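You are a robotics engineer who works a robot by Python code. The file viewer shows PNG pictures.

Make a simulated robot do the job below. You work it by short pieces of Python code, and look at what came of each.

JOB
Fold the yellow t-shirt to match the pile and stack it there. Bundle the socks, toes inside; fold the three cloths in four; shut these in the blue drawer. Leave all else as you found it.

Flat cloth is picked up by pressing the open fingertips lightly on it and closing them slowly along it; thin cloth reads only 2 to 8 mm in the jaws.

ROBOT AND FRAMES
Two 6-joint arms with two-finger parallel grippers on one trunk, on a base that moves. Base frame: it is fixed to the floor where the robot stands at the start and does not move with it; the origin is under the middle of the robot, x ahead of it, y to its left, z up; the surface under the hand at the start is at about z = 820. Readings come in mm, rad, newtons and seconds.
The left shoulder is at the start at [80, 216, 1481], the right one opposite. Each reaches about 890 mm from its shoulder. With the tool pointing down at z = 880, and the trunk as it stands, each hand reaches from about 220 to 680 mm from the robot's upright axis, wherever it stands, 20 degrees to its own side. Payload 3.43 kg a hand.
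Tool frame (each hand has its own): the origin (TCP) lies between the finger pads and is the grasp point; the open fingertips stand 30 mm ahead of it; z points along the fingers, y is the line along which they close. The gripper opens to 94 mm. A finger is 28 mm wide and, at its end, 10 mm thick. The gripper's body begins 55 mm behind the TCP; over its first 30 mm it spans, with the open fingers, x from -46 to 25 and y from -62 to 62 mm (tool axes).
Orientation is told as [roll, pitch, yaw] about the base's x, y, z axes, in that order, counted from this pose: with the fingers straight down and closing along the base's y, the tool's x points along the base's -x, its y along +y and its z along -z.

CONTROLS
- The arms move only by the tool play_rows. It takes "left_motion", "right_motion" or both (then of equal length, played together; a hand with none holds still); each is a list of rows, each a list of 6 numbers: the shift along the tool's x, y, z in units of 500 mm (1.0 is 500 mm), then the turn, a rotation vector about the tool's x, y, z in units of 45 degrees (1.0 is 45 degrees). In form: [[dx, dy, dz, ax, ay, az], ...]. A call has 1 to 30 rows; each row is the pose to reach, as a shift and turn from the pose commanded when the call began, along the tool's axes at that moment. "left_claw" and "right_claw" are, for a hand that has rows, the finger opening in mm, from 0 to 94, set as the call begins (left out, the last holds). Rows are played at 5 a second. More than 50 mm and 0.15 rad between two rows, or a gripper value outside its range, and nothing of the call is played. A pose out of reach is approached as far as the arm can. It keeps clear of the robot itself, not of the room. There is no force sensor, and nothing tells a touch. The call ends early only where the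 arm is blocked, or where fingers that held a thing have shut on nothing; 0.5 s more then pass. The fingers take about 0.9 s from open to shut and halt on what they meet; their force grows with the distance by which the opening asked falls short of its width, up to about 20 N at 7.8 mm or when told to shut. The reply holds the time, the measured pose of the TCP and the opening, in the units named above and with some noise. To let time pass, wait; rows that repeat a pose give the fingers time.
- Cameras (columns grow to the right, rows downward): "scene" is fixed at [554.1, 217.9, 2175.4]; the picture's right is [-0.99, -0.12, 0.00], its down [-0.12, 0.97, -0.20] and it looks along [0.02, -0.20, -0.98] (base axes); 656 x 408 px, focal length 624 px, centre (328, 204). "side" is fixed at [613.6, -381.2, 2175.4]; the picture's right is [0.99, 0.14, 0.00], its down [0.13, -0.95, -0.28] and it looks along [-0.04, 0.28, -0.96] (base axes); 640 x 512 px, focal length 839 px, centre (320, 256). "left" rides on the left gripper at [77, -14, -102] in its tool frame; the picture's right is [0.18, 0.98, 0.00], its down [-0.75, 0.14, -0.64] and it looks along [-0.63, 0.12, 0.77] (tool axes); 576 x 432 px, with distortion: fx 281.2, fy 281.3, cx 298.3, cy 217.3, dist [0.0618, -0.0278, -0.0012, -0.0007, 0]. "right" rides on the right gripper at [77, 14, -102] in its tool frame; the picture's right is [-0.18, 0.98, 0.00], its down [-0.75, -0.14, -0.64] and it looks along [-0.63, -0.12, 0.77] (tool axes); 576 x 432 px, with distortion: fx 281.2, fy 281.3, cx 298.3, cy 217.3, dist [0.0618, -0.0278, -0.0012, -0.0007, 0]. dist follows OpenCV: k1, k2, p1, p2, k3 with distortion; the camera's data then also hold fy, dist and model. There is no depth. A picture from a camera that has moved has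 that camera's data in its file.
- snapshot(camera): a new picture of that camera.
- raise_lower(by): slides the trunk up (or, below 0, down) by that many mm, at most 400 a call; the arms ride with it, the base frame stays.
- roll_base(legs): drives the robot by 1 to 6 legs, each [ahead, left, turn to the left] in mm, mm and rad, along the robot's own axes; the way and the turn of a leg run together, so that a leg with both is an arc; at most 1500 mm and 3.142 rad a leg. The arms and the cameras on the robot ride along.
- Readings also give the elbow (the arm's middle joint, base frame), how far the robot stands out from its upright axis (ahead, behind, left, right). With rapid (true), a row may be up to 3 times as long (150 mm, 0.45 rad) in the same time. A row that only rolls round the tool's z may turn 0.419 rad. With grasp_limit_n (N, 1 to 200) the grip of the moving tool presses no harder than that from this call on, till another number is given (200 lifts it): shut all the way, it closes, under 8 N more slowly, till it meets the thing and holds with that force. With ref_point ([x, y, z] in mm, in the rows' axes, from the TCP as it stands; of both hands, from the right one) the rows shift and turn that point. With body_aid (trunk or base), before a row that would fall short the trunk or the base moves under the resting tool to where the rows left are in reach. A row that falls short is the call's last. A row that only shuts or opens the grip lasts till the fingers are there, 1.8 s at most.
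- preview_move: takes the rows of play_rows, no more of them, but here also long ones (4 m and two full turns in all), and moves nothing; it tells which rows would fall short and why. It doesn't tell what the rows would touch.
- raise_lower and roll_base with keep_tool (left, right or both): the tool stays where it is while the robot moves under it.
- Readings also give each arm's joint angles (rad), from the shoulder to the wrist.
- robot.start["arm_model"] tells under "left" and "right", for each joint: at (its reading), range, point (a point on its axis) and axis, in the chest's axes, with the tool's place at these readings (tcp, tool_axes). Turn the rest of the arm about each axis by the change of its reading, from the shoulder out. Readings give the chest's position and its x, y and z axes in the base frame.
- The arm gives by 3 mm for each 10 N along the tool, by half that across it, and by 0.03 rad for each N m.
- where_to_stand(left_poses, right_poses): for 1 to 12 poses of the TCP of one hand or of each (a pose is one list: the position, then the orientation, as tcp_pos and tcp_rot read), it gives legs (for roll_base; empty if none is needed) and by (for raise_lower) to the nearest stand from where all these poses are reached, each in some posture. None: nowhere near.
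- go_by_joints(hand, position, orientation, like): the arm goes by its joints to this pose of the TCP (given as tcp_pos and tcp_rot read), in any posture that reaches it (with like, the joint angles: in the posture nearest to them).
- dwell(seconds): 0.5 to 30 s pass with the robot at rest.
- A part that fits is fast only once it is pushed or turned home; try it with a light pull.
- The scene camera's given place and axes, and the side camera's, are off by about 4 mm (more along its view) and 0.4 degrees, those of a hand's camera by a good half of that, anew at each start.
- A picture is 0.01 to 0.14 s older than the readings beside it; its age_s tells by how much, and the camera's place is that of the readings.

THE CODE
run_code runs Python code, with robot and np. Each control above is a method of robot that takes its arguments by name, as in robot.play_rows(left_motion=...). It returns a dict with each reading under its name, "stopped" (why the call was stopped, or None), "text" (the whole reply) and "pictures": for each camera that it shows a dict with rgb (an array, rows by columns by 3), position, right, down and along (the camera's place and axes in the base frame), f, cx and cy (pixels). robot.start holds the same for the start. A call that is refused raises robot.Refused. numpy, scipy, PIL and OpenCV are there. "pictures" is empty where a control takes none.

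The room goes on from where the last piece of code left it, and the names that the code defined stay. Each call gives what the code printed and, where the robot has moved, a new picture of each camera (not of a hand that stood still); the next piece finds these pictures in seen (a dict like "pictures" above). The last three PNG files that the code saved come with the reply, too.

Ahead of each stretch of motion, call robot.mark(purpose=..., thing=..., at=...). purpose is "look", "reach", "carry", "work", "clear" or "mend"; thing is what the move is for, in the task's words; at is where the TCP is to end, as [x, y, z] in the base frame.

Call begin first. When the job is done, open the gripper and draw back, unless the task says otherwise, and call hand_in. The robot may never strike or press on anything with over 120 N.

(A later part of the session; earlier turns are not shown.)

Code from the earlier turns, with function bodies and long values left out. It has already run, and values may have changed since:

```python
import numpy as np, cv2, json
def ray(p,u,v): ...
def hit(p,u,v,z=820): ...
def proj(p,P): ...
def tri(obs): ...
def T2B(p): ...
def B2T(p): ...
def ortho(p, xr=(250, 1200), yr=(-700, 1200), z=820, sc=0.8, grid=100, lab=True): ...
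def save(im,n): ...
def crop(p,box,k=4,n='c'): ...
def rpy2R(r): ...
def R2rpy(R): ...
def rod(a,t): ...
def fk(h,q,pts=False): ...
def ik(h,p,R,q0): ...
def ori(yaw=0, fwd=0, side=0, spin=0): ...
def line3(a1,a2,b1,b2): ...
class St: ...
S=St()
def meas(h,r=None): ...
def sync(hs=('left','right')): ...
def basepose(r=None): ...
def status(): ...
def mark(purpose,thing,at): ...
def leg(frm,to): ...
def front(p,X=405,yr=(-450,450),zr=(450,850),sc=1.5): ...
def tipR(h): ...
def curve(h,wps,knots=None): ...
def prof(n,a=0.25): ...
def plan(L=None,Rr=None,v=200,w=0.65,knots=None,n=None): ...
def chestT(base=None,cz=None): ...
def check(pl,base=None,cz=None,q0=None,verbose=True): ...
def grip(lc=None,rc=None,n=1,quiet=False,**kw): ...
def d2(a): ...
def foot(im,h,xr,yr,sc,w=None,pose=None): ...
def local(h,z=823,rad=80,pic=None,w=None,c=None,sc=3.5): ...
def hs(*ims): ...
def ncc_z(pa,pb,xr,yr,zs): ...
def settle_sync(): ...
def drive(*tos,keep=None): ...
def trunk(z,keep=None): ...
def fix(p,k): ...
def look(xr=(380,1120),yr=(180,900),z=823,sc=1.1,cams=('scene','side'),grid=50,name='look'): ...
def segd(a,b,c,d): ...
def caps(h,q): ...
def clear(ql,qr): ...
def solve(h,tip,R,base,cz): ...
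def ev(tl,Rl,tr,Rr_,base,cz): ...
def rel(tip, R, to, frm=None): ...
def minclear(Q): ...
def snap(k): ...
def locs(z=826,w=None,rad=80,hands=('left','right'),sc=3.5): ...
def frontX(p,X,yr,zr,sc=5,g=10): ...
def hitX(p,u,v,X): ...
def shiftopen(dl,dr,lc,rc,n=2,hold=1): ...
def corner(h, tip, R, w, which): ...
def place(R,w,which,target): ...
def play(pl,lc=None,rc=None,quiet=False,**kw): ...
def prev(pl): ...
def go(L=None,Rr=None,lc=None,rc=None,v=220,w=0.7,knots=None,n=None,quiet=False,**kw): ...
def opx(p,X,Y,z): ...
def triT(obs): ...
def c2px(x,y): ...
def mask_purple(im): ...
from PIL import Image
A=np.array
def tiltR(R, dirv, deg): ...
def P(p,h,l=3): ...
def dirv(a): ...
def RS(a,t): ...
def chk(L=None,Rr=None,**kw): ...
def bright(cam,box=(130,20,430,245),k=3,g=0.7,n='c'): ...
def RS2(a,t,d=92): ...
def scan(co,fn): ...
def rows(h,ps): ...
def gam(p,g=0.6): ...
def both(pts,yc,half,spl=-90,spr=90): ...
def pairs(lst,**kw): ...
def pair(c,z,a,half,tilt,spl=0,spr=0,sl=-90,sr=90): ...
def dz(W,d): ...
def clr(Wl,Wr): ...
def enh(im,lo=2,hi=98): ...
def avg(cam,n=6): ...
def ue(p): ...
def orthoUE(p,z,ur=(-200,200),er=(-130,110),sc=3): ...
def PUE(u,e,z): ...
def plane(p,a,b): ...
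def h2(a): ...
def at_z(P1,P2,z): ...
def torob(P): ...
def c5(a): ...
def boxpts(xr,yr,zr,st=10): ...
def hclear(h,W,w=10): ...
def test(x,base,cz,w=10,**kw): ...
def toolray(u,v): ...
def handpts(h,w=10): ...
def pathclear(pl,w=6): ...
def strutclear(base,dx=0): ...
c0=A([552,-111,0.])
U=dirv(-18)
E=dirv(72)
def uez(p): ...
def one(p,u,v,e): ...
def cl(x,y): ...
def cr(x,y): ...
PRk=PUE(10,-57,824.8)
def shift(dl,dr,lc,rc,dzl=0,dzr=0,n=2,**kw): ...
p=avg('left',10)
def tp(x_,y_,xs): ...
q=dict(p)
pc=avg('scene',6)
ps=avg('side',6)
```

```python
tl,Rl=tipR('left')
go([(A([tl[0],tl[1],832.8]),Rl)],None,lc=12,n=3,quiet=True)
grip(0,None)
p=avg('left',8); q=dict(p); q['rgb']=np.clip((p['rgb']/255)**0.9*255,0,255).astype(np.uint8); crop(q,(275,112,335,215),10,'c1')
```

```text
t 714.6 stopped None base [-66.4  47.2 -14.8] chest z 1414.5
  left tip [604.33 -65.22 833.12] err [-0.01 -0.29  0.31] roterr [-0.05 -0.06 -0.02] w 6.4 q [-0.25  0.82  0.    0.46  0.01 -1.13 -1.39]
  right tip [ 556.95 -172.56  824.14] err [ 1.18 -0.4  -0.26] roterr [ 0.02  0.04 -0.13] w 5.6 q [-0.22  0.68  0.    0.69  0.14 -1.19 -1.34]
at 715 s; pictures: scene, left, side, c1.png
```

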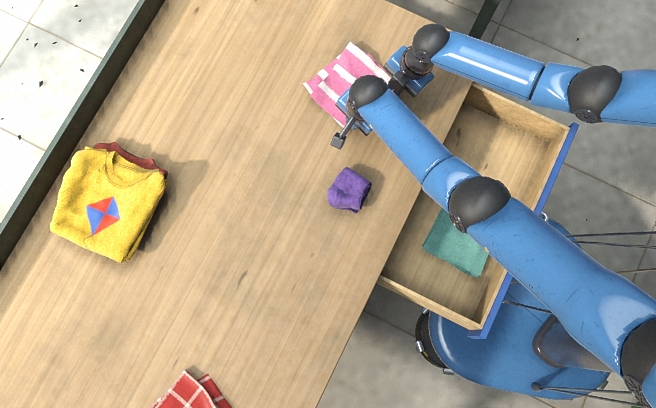

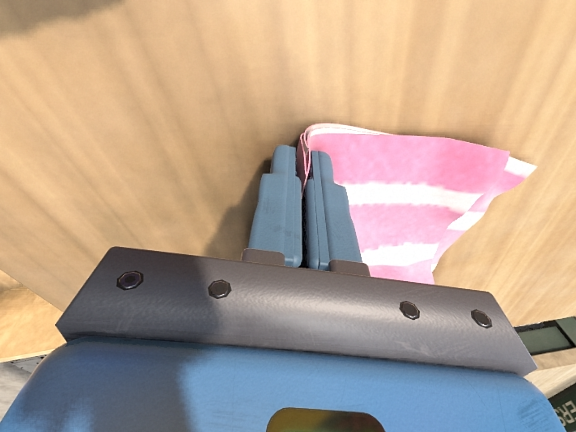

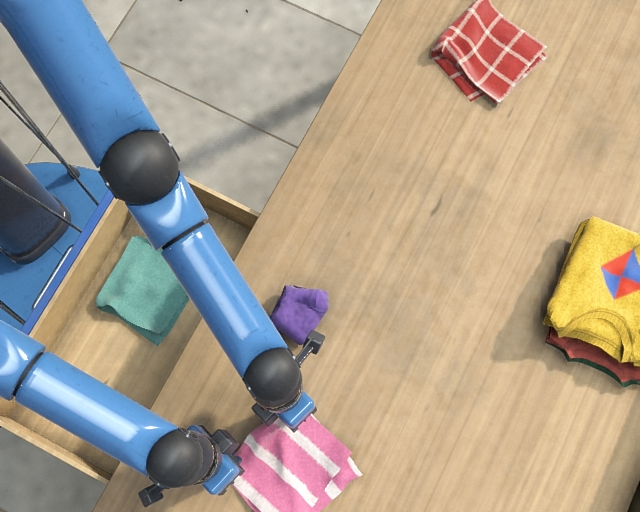

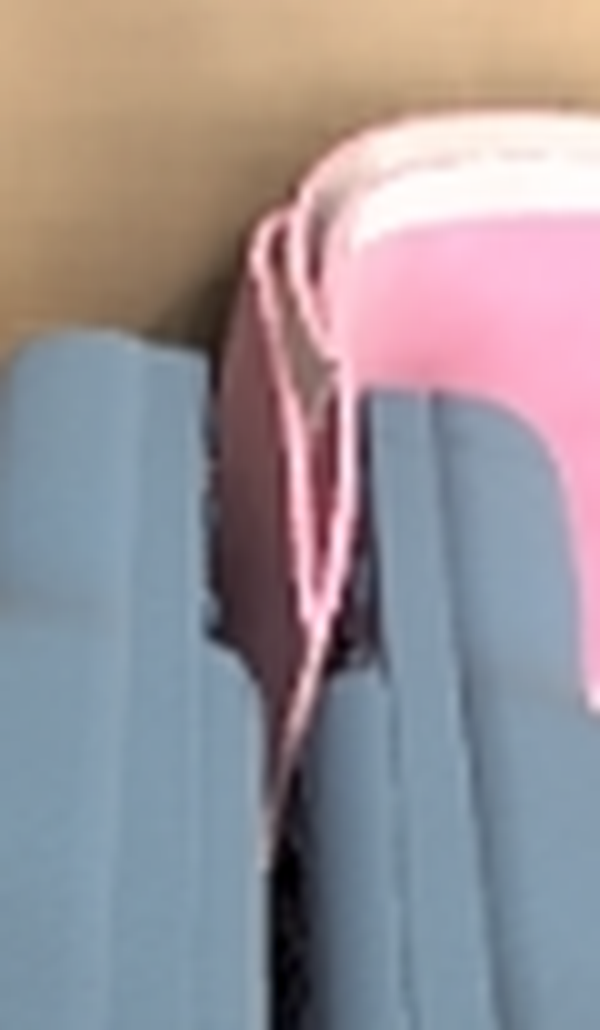

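```python
tl,Rl=tipR('left')
mark('mend','pink cloth (inner layer not yet clamped)',tl+A([0,0,35]))
grip(14,None,quiet=True)
go([(tl+A([-0.5,0,3.5]),Rl)],None,n=2)
p=avg('left',8); q=dict(p); q['rgb']=np.clip((p['rgb']/255)**0.9*255,0,255).astype(np.uint8); crop(q,(275,112,335,215),10,'c1')
```

```text
t 716.0 stopped None base [-66.4  47.2 -14.8] chest z 1414.5
  left tip [603.34 -64.83 836.12] err [-0.5   0.11 -0.19] roterr [-0.05 -0.06 -0.02] w 14.4 q [-0.25  0.8   0.    0.51  0.01 -1.16 -1.39]
  right tip [ 556.91 -172.46  824.24] err [ 1.14 -0.3  -0.16] roterr [ 0.02  0.04 -0.01] w 5.6 q [-0.22  0.68  0.    0.69  0.14 -1.19 -1.34]
at 716 s; pictures: scene, left, side, c1.png
```

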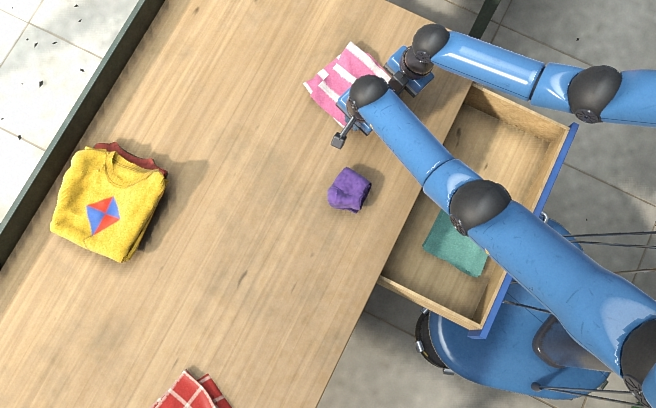

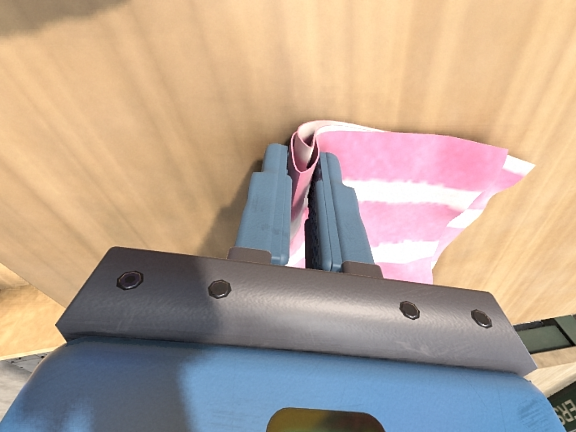

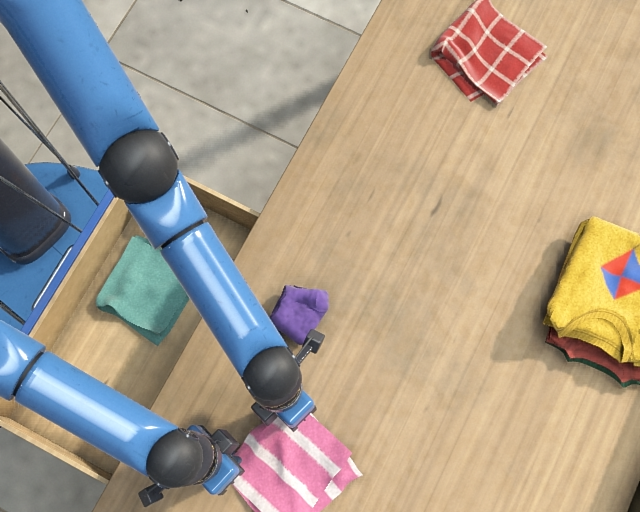

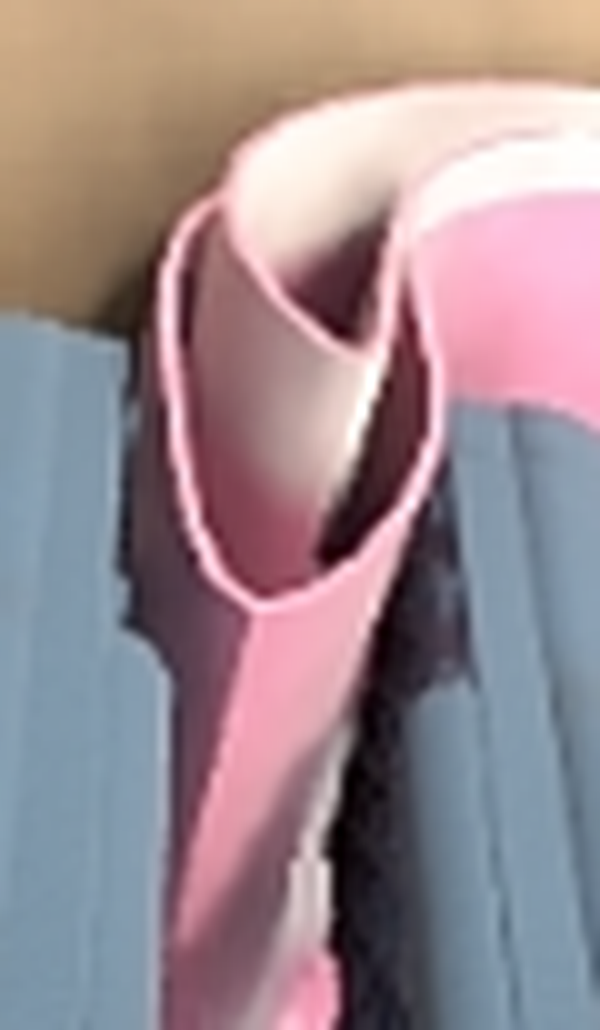

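```python
(_,RLk2),_=pair((0,0),0,-18,57,8,16,10)
tl,Rl=tipR('left'); print(uez(tl))
P1=PUE(uez(tl)[0]-2,62,830.5)
assert chk([(P1,RLk2)],None,v=40,w=0.4)
go([(P1,RLk2)],None,lc=20,v=40,w=0.4)
p=avg('left',8); q=dict(p); q['rgb']=np.clip((p['rgb']/255)**0.9*255,0,255).astype(np.uint8); crop(q,(265,112,345,225),9,'c1')
```

```text
(np.float64(35.0), np.float64(59.8), np.float64(836.3))
left n 4 maxerr 0.0 bad [] 
   qmin [-0.23  0.77  0.    0.5   0.06 -1.16 -1.61] qmax [-0.15  0.79  0.    0.53  0.29 -1.13 -1.43] maxstep 0.09
right n 4 maxerr 0.0 bad [] 
   qmin [-0.22  0.67  0.    0.7   0.14 -1.19 -1.34] qmax [-0.22  0.67  0.    0.7   0.14 -1.19 -1.34] maxstep 0.00
True (0, (np.float64(51.60302900513646), 'body', 'body'))
t 717.3 stopped None base [-66.4  47.2 -14.8] chest z 1414.5
  left tip [602.65 -61.9  830.34] err [ 0.07  0.31 -0.16] roterr [ 0.03 -0.    0.27] w 20.4 q [-0.15  0.77  0.    0.51  0.29 -1.13 -1.6 ]
  right tip [ 557.05 -172.53  824.14] err [ 1.27 -0.37 -0.26] roterr [ 0.02  0.04 -0.13] w 5.6 q [-0.22  0.68  0.    0.69  0.14 -1.19 -1.34]
at 717 s; pictures: scene, left, side, c1.png
```

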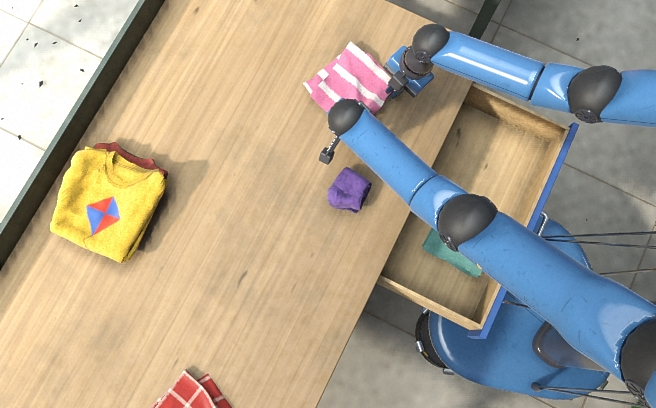

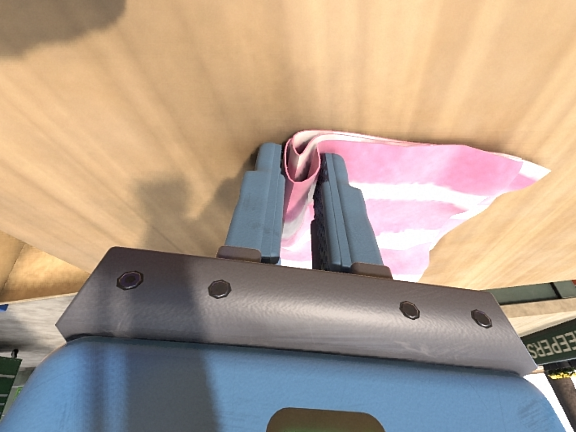

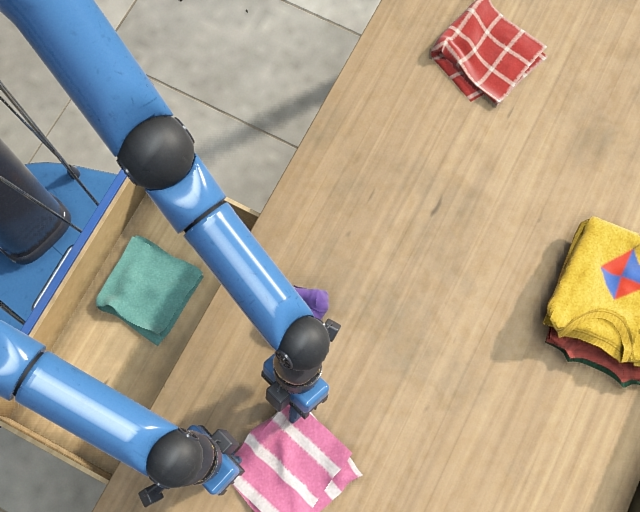

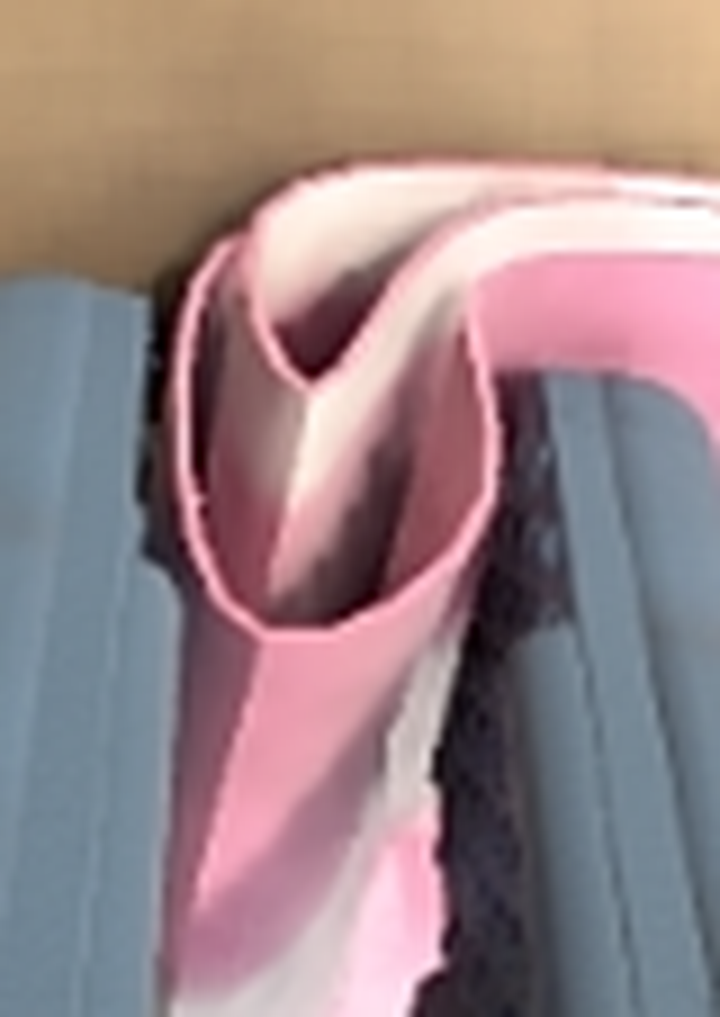

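```python
tl,Rl=tipR('left')
mark('work','pink cloth',tl+A([0,0,30]))
go([(tl+U*4.5+A([0,0,0.5]),Rl)],None,lc=0,n=3)
p=avg('left',8); q=dict(p); q['rgb']=np.clip((p['rgb']/255)**0.9*255,0,255).astype(np.uint8); crop(q,(265,112,345,225),9,'c1')
```

```text
t 718.2 stopped None base [-66.4  47.2 -14.8] chest z 1414.6
  left tip [606.83 -63.83 831.24] err [-0.04 -0.22  0.24] roterr [ 0.03 -0.    0.27] w 6.4 q [-0.15  0.81  0.    0.43  0.3  -1.1  -1.61]
  right tip [ 556.95 -172.56  824.14] err [ 1.18 -0.4  -0.26] roterr [ 0.02  0.04 -0.13] w 5.6 q [-0.23  0.68  0.    0.69  0.14 -1.19 -1.34]
at 718 s; pictures: scene, left, side, c1.png
```

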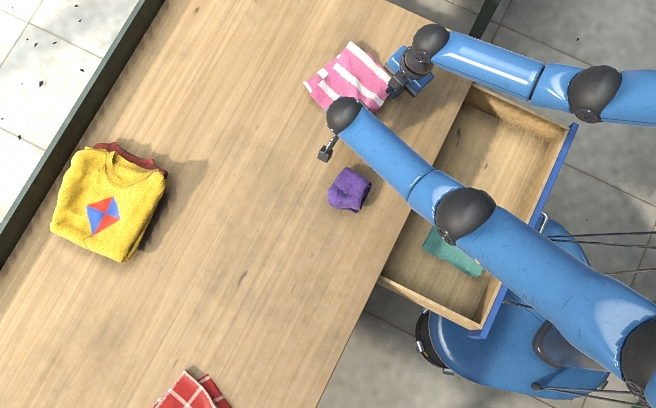

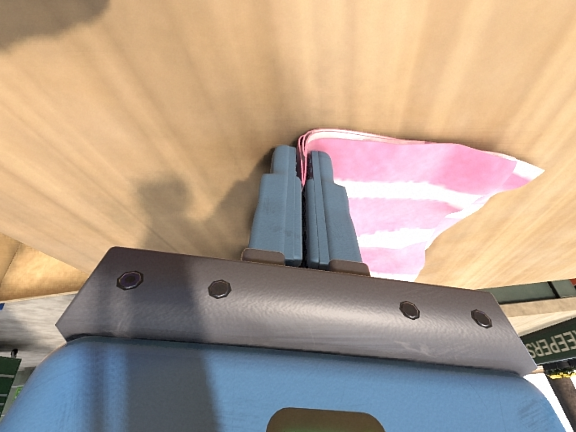

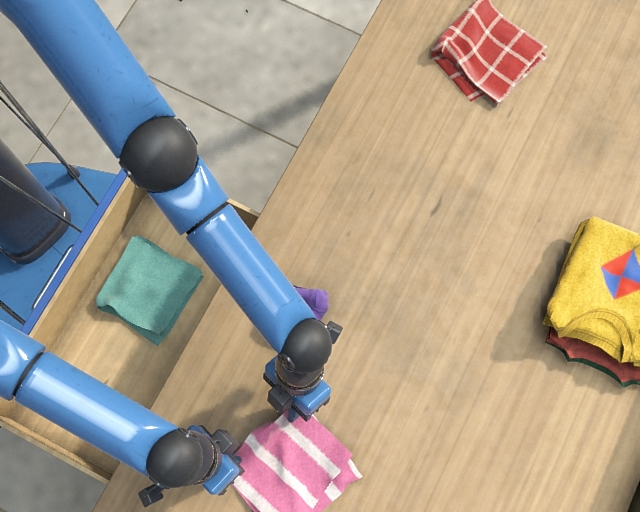

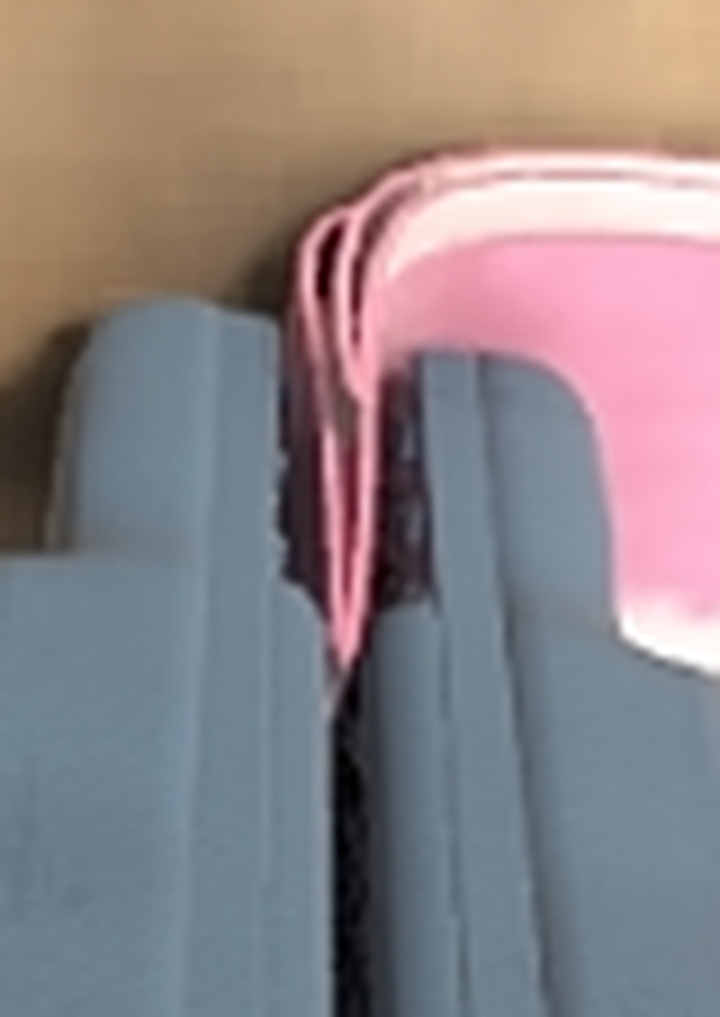

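```python
p=avg('left',8); pm,Rm=meas('left')
for nm,(u,v),es in (('outer V',(303.3,186.5),(73,76.5,80)),('inner V',(304.6,156),(79,81.5,84)),('floor edge',(325,129),(80,81.5,83))):
    for e in es:
        o,d=ray(p,u,v); o=B2T(o); d=B2T(d); P=o+d*(e-(o-c0)@E)/(d@E)
        print(nm,uez(P),'tool',np.round(Rm.T@(P-pm)-A([0,0,30]),1))
print(uez(B2T(hit(p,325,129,821.5))),uez(B2T(hit(p,325,131.5,823))),uez(B2T(hit(p,325,138,825.5))))
crop(avg('side',8),(230,380,330,460),10,'c3'); crop(avg('scene',8),(340,70,420,140),12,'c4')
```

```text
outer V (np.float64(35.9), np.float64(73.0), np.float64(852.6)) tool [  4.9   1.4 -23.7]
outer V (np.float64(34.9), np.float64(76.5), np.float64(855.6)) tool [  7.4   0.8 -27.6]
outer V (np.float64(33.9), np.float64(80.0), np.float64(858.5)) tool [  9.9   0.2 -31.5]
inner V (np.float64(36.6), np.float64(79.0), np.float64(839.2)) tool [ 14.3   0.3 -12.4]
inner V (np.float64(35.9), np.float64(81.5), np.float64(841.8)) tool [ 16.   -0.1 -15.7]
inner V (np.float64(35.1), np.float64(84.0), np.float64(844.4)) tool [ 17.7  -0.5 -19. ]
floor edge (np.float64(49.0), np.float64(80.0), np.float64(820.0)) tool [20.9  9.9  7.2]
floor edge (np.float64(48.3), np.float64(81.5), np.float64(821.9)) tool [21.8  9.5  4.9]
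floor edge (np.float64(47.7), np.float64(83.0), np.float64(823.8)) tool [22.7  9.1  2.6]
(np.float64(48.5), np.float64(81.2), np.float64(821.5)) (np.float64(48.4), np.float64(80.9), np.float64(823.0)) (np.float64(48.5), np.float64(78.9), np.float64(825.5))
at 718 s; pictures: c3.png, c4.png
```

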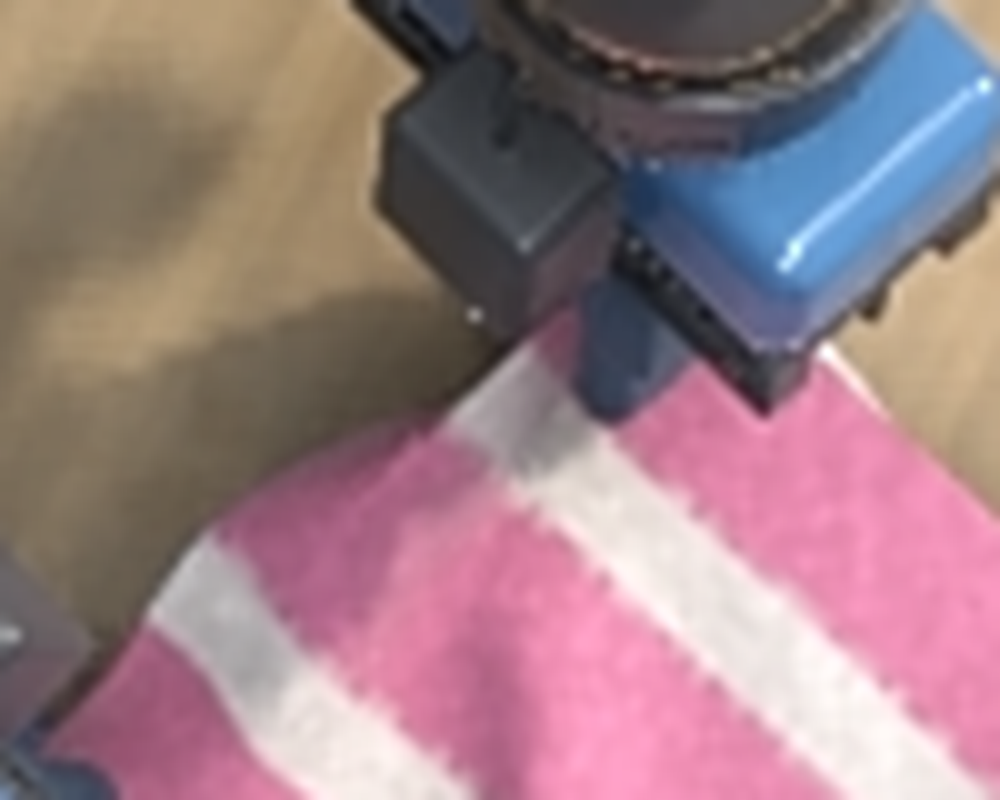

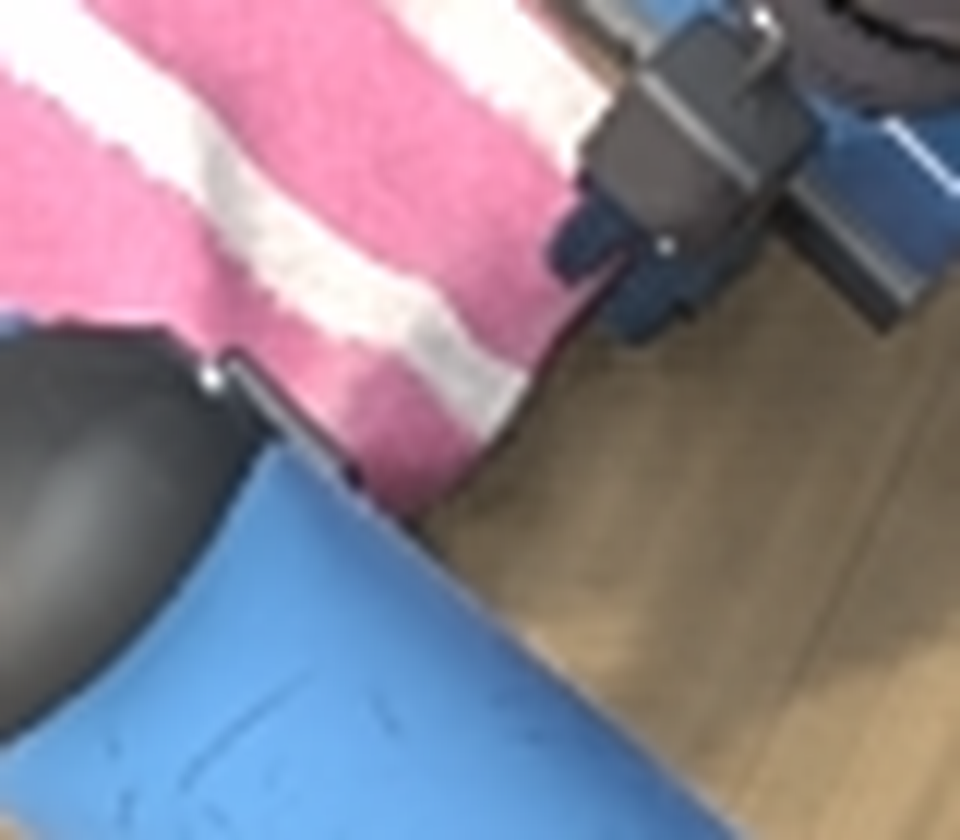

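```python
(_,RLk3),_=pair((0,0),0,-18,57,8,10,10)
tl,Rl=tipR('left'); u_=uez(tl)[0]
mark('mend','pink cloth (inner layer not yet clamped)',tl+A([0,0,35]))
grip(22,None,quiet=True)
go([(PUE(u_-1.5,62.5,836),RLk3)],None,n=3,quiet=True)
p0=avg('left',4)
grip(0,None)
p=avg('left',8)
im=hs(*[np.clip((x['rgb'][112:225,265:345]/255)**0.9*255,0,255).astype(np.uint8) for x in (p0,p)])
save(np.array(Image.fromarray(im).resize((im.shape[1]*8,im.shape[0]*8),Image.LANCZOS)),'c1')
```

```text
t 720.6 stopped None base [-66.4  47.2 -14.8] chest z 1414.5
  left tip [606.16 -63.03 836.06] err [ 0.63 -0.24  0.04] roterr [-0.2  -0.01 -0.2 ] w 2.8 q [-0.18  0.78  0.    0.53  0.17 -1.15 -1.51]
  right tip [ 556.91 -172.46  824.14] err [ 1.14 -0.3  -0.26] roterr [ 0.02  0.04 -0.01] w 5.6 q [-0.23  0.68  0.    0.69  0.14 -1.19 -1.34]
at 721 s; pictures: scene, left, side, c1.png
```

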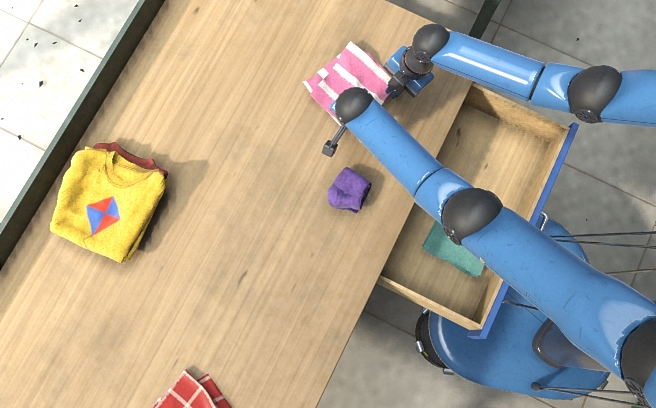

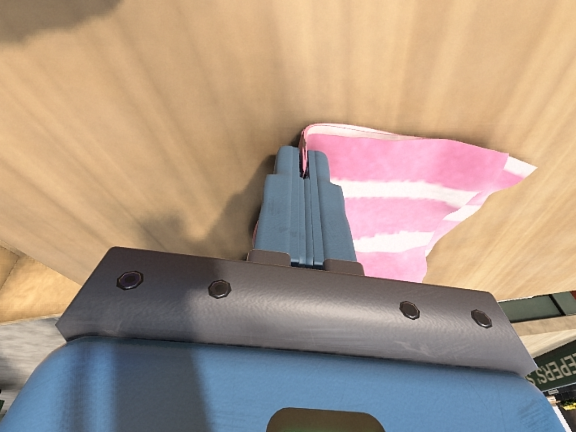

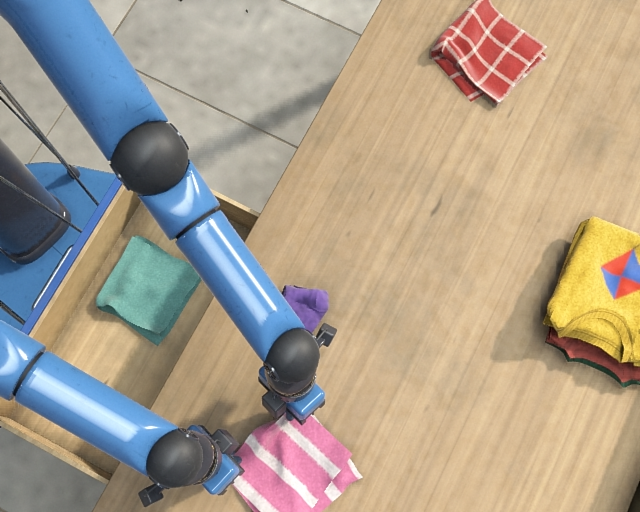

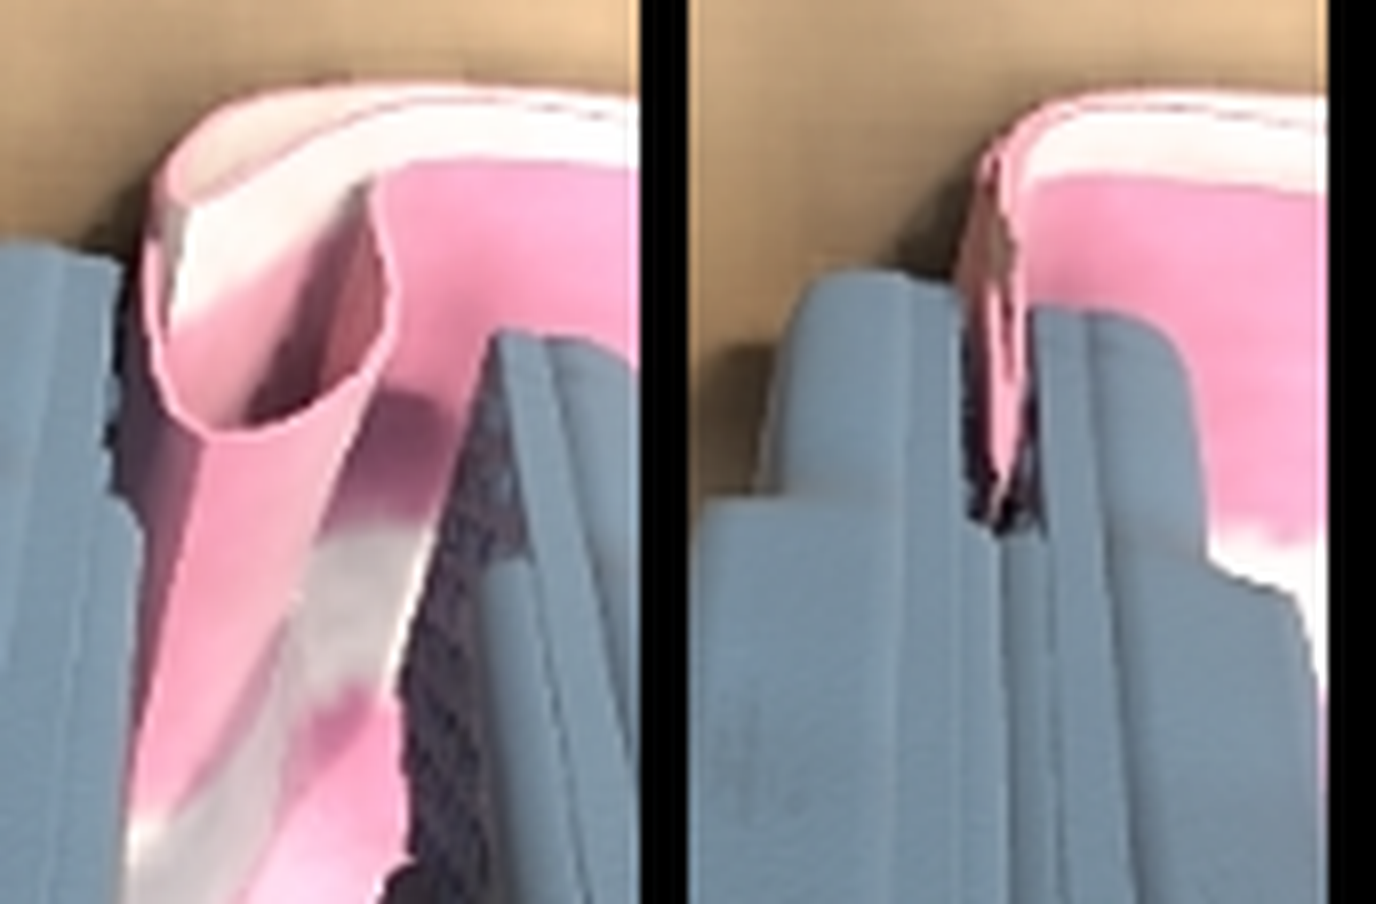

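```python
p=avg('left',14); pm,Rm=meas('left')
im=np.clip((p['rgb'][118:182,290:322]/255)**1.0*255,0,255).astype(np.uint8)
save(np.array(Image.fromarray(im).resize((32*16,64*16),Image.BICUBIC)),'c1')
for nm,(u,v),es in (('outer V',(304.3,170),(76.5,78)),('inner V?',(305.2,143),(80,81.5,83)),('inner V?',(305.2,147),(81.5,)),('tip',(299,148),(75,76.5))):
    for e in es:
        o,d=ray(p,u,v); o=B2T(o); d=B2T(d); P=o+d*(e-(o-c0)@E)/(d@E)
        print(nm,uez(P),'tool',np.round(Rm.T@(P-pm)-A([0,0,30]),1))
import re
ws=[(re.search(r'clock: ([\d.]+)',t).group(1),re.search(r'left_grip_width: ([\d.]+)',t).group(1),re.search(r'right_grip_width: ([\d.]+)',t).group(1)) for t in S.log]
print([w for w in ws if (float(w[1])<8 or float(w[2])<8) and 230<float(w[0])<520])
```

```text
outer V (np.float64(34.9), np.float64(76.5), np.float64(853.1)) tool [ 10.9   0.6 -19.3]
outer V (np.float64(34.4), np.float64(78.0), np.float64(854.8)) tool [ 12.1   0.3 -21.3]
inner V? (np.float64(36.5), np.float64(80.0), np.float64(837.6)) tool [17.1 -0.  -4.6]
inner V? (np.float64(35.9), np.float64(81.5), np.float64(839.7)) tool [18.2 -0.3 -7. ]
inner V? (np.float64(35.4), np.float64(83.0), np.float64(841.8)) tool [19.3 -0.6 -9.4]
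inner V? (np.float64(35.6), np.float64(81.5), np.float64(842.7)) tool [ 17.6  -0.2 -10. ]
tip (np.float64(34.6), np.float64(75.0), np.float64(835.1)) tool [12.5 -2.2 -1.6]
tip (np.float64(34.1), np.float64(76.5), np.float64(837.1)) tool [13.7 -2.4 -3.9]
[('232.2', '35.6', '7.6'), ('250.1', '35.6', '7.6'), ('252.2', '35.6', '1.6'), ('255.7', '28.0', '1.6'), ('257.5', '28.0', '1.6'), ('258.7', '28.0', '1.6'), ('260.9', '12.8', '1.6'), ('262.0', '43.6', '1.6'), ('262.7', '43.6', '1.6'), ('266.7', '2.4', '1.6'), ('269.9', '2.4', '1.6'), ('278.1', '2.4', '1.6'), ('279.3', '2.4', '1.6'), ('287.7', '2.4', '2.4'), ('291.9', '2.4', '2.4'), ('295.2', '2.4', '2.4'), ('304.6', '2.4', '3.2'), ('307.8', '2.4', '2.8'), ('309.1', '2.4', '35.6'), ('312.0', '2.4', '35.6'), ('318.8', '2.4', '35.6'), ('321.2', '2.4', '45.6'), ('331.1', '2.4', '2.4'), ('334.7', '2.4', '2.4'), ('340.6', '2.4', '2.4'), ('349.1', '2.0', '2.4'), ('354.0', '2.0', '2.4'), ('357.5', '2.0', '2.4'), ('367.0', '71.6', '3.6'), ('368.1', '71.6', '3.2'), ('369.2', '71.6', '3.2'), ('373.2', '16.0', '3.2'), ('374.0', '14.8', '3.2'), ('377.2', '14.4', '3.2'), ('381.1', '14.4', '3.2'), ('417.3', '2.4', '2.4'), ('422.4', '2.4', '2.4'), ('425.7', '2.4', '2.4'), ('436.2', '24.0', '2.4'), ('437.4', '64.0', '2.4'), ('438.7', '68.0', '2.4'), ('444.6', '3.2', '2.4'), ('447.4', '2.8', '2.4'), ('452.4', '2.8', '2.4'), ('462.8', '3.6', '4.4'), ('465.5', '3.2', '4.4'), ('473.3', '2.4', '2.4'), ('476.4', '2.0', '2.4'), ('480.9', '2.0', '2.4'), ('482.4', '2.0', '2.4'), ('492.0', '24.0', '2.0'), ('493.4', '64.0', '2.0'), ('494.9', '64.0', '2.0'), ('496.9', '72.0', '2.0'), ('502.1', '6.4', '2.0'), ('505.5', '6.4', '2.0'), ('507.4', '6.4', '36.0'), ('511.3', '6.4', '36.0'), ('517.1', '6.4', '36.0'), ('518.9', '6.4', '70.0')]
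at 721 s; pictures: c1.png
```

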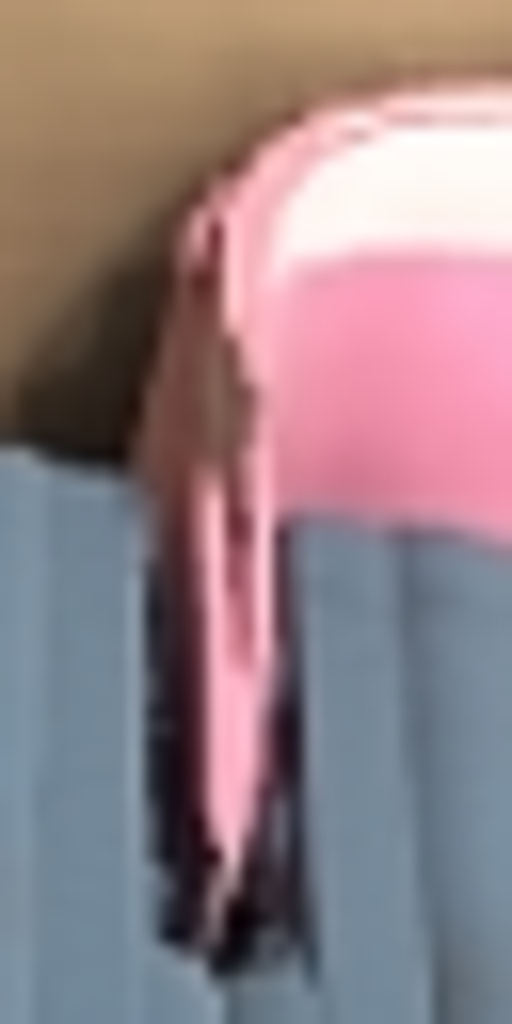

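```python
(_,RLk4),_=pair((0,0),0,-18,57,8,6,10)
tl,Rl=tipR('left'); u_=uez(tl)[0]
grip(18,None,quiet=True)
go([(PUE(u_+0.5,62.5,832.2),RLk4)],None,n=2,quiet=True)
grip(0,None)
p=avg('left',12); pm,Rm=meas('left')
im=np.clip((p['rgb'][118:190,285:327]/255)**1.0*255,0,255).astype(np.uint8)
save(np.array(Image.fromarray(im).resize((42*14,72*14),Image.BICUBIC)),'c1')
```

```text
t 723.0 stopped None base [-66.4  47.2 -14.8] chest z 1414.5
  left tip [606.17 -62.85 832.96] err [0.19 0.06 0.75] roterr [-0.12  0.06 -0.26] w 2.8 q [-0.21  0.8   0.    0.48  0.09 -1.13 -1.46]
  right tip [ 556.92 -172.47  824.14] err [ 1.14 -0.3  -0.26] roterr [ 0.02  0.04 -0.13] w 5.6 q [-0.23  0.68  0.    0.69  0.14 -1.19 -1.34]
at 723 s; pictures: scene, left, side, c1.png
```

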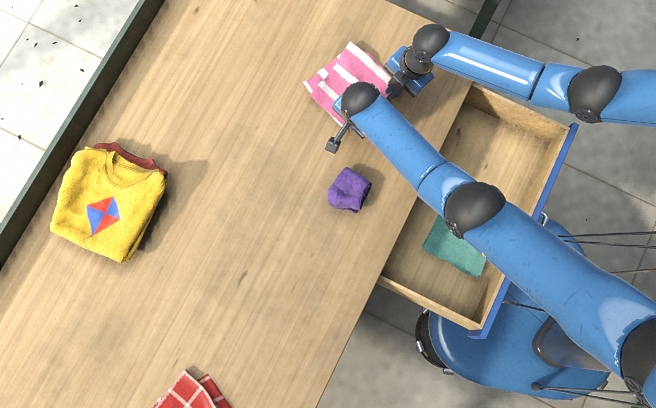

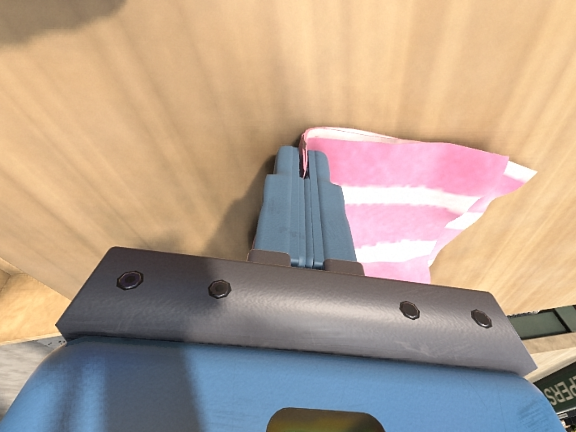

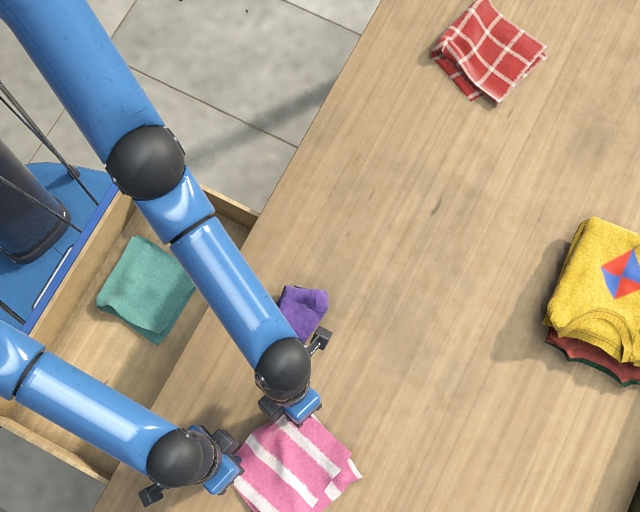

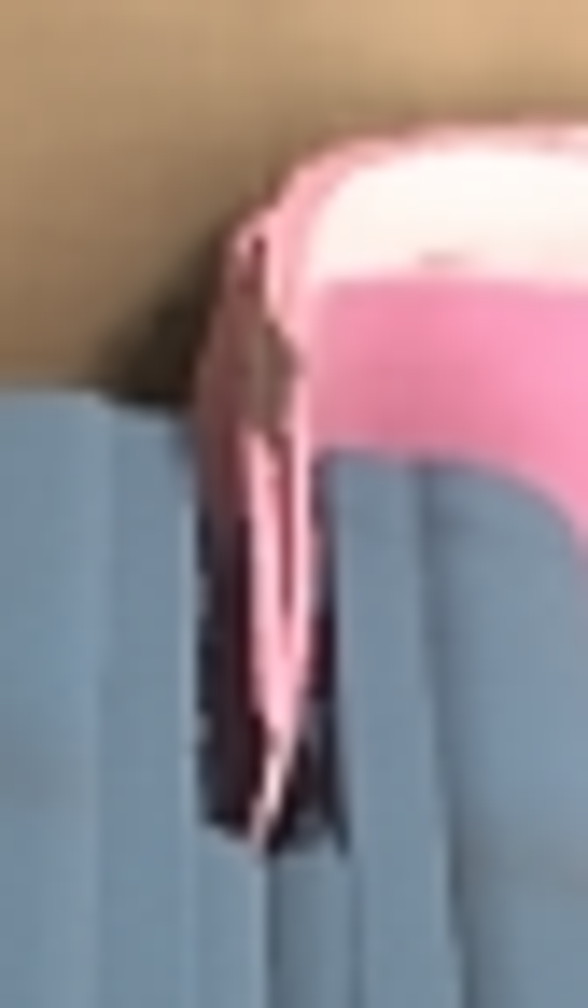

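```python
tl,Rl=tipR('left'); tr,Rr0=tipR('right'); cm=(tl+tr)/2; print(cm,np.degrees(np.arctan2(*(tl-tr)[[1,0]]))-90,np.linalg.norm(tl-tr))
up=[((574,-119),872,-22,60,12,6,10),((535,-127),955,-14,59.7,20,7,10),((450,-142),1002,-4,59.5,26,7,10)]
L,Rr=pairs(up); L=[(t+A([0,0,d_]),R) for (t,R),d_ in zip(L,(2,-3,-5))]
assert chk(L,Rr,v=110) and prev(plan(L,Rr,v=110))
mark('carry','pink cloth',[215,-150,744])
go(L,Rr,v=110)
bright('left',box=(150,0,400,260),k=3,g=1.0,n='c1'); bright('right',box=(230,0,480,260),k=3,g=0.8,n='c2')
```

```text
[ 580.91 -117.5   828.3 ] -24.682016572257893 120.56985527071018
left n 14 maxerr 0.0 bad [] 
   qmin [-0.52  0.22  0.    0.58 -0.19 -1.7  -1.49] qmax [-0.22  0.76  0.    1.91  0.09 -1.18 -0.96] maxstep 0.17
right n 14 maxerr 0.0 bad [] 
   qmin [-0.23  0.19  0.    0.76  0.09 -1.71 -1.6 ] qmax [-0.12  0.65  0.    1.97  0.21 -1.22 -1.25] maxstep 0.13
True (7, (np.float64(53.31629213130218), 'body', 'body'))
t 726.8 stopped None base [-66.5  47.3 -14.8] chest z 1414.5
  left tip [454.39 -82.6  997.02] err [ 0.26 -0.03  0.04] roterr [ 0.22  0.02 -0.11] w 2.8 q [-0.52  0.22  0.    1.91 -0.19 -1.7  -0.96]
  right tip [ 445.97 -202.01 1002.04] err [ 0.13 -0.63  0.05] roterr [ 0.02  0.05 -0.12] w 5.6 q [-0.12  0.19  0.    1.97  0.21 -1.71 -1.6 ]
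at 728 s; pictures: scene, right, left, side, c1.png, c2.png
```

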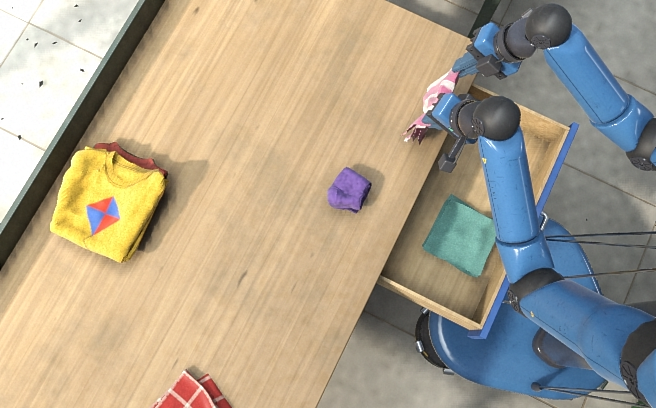

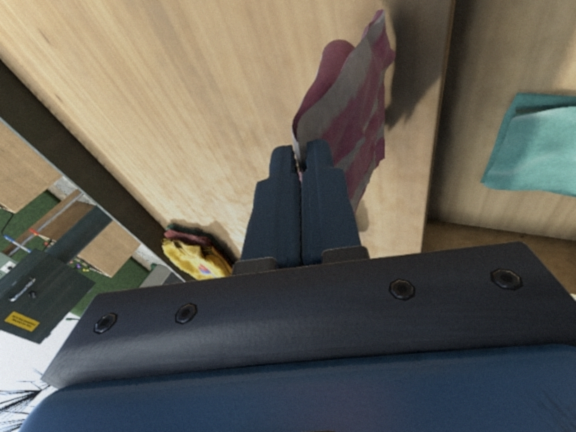

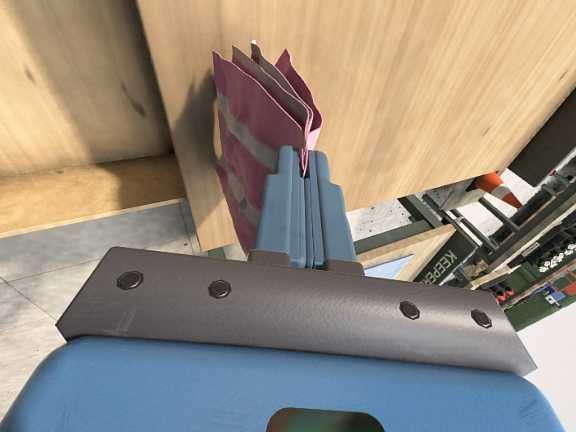

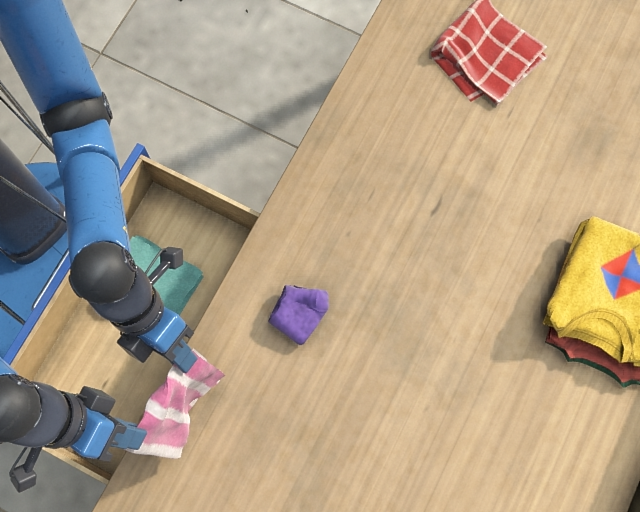

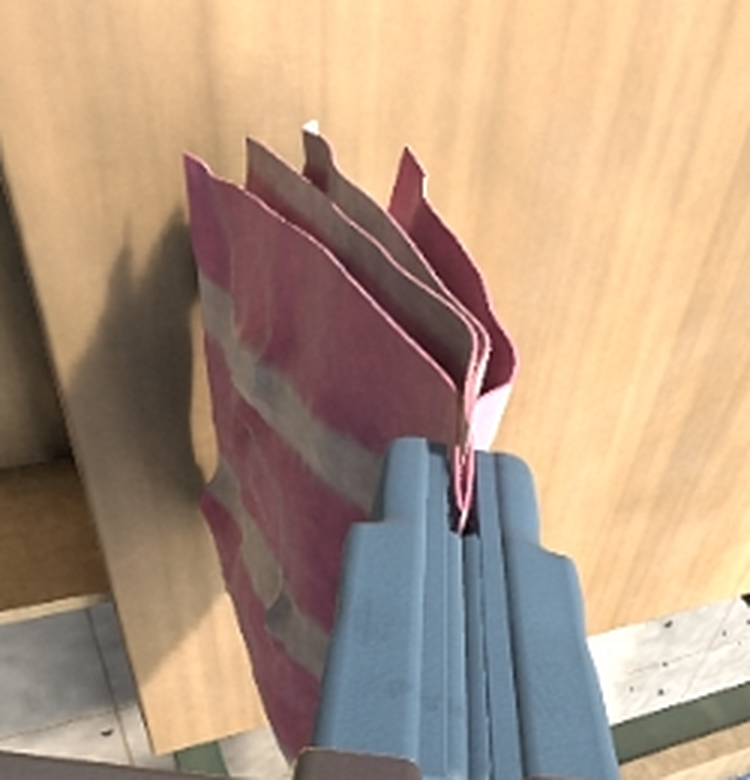

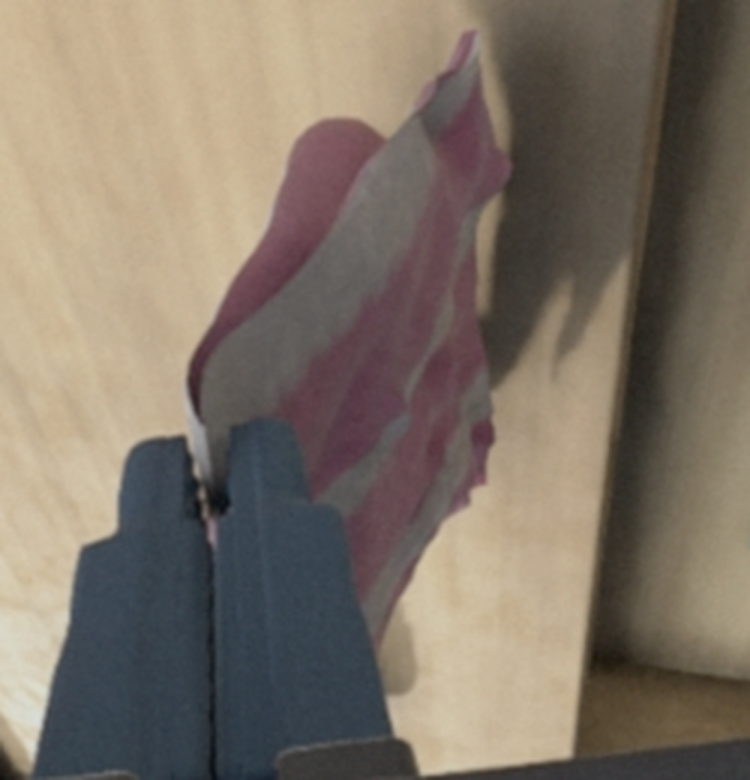

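```python
Yc=-152; hf=59.5
dn1=[((368,Yc),985,0,hf,27,7,10),((342,Yc),935,0,hf,28,7,10),((352,Yc),878,0,hf,30,7,10),((384,Yc),834,0,hf,32,7,10)]
dn2=[((360,Yc),818,0,hf,30,7,10),((305,Yc),800,0,hf,25,7,10)]
dn3=[((262,Yc),770,0,hf,19,7,10),((230,Yc),738,0,hf,12,7,10),((213,Yc),715,0,hf,7,7,10)]
def PP(lst,dl=(0,0,-4)):
    L,Rr=pairs(lst); return [(t+A(dl),R) for t,R in L],Rr
L,Rr=PP(dn1+dn2+dn3); chk(L,Rr,v=120); pl=plan(L,Rr,v=120); ok=prev(pl); pc_=pathclear(pl,18); print(ok,pc_)
if ok and min(v[0][0][0] for v in pc_.values())>=4:
    L,Rr=PP(dn1+dn2); go(L,Rr,v=125)
    bright('left',box=(150,0,500,280),k=3,g=0.7,n='c1'); bright('right',box=(130,0,480,280),k=3,g=0.6,n='c2')
```

```text
left n 27 maxerr 0.0 bad [] 
   qmin [-0.94 -0.08  0.    1.38 -0.41 -1.73 -0.95] qmax [-0.53  0.21  0.    2.03 -0.07 -1.18 -0.34] maxstep 0.08
right n 27 maxerr 0.0 bad [] 
   qmin [-0.12 -0.3   0.    1.6   0.21 -1.73 -1.96] qmax [ 0.04  0.18  0.    2.17  0.32 -1.13 -1.61] maxstep 0.09
True (10, (np.float64(56.785735145699135), 'body', 'body'))
True {'left': [((9, 'body', 'front'), 26), ((12, 'body', 'front'), 25), ((13, 'fing', 'table'), 14)], 'right': [((10, 'body', 'front'), 26), ((13, 'body', 'front'), 25), ((15, 'fing', 'table'), 14)]}
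t 733.0 stopped None base [-66.5  47.3 -14.8] chest z 1414.5
  left tip [305.33 -92.63 796.09] err [ 0.37 -0.19  0.11] roterr [ 0.16  0.06 -0.04] w 2.8 q [-0.87 -0.06  0.    1.62 -0.35 -1.26 -0.41]
  right tip [ 304.82 -211.71  800.33] err [-0.21 -0.17  0.32] roterr [-0.06 -0.05 -0.08] w 5.6 q [ 0.01 -0.26  0.    1.8   0.3  -1.19 -1.94]
at 733 s; pictures: scene, right, left, side, c1.png, c2.png
```

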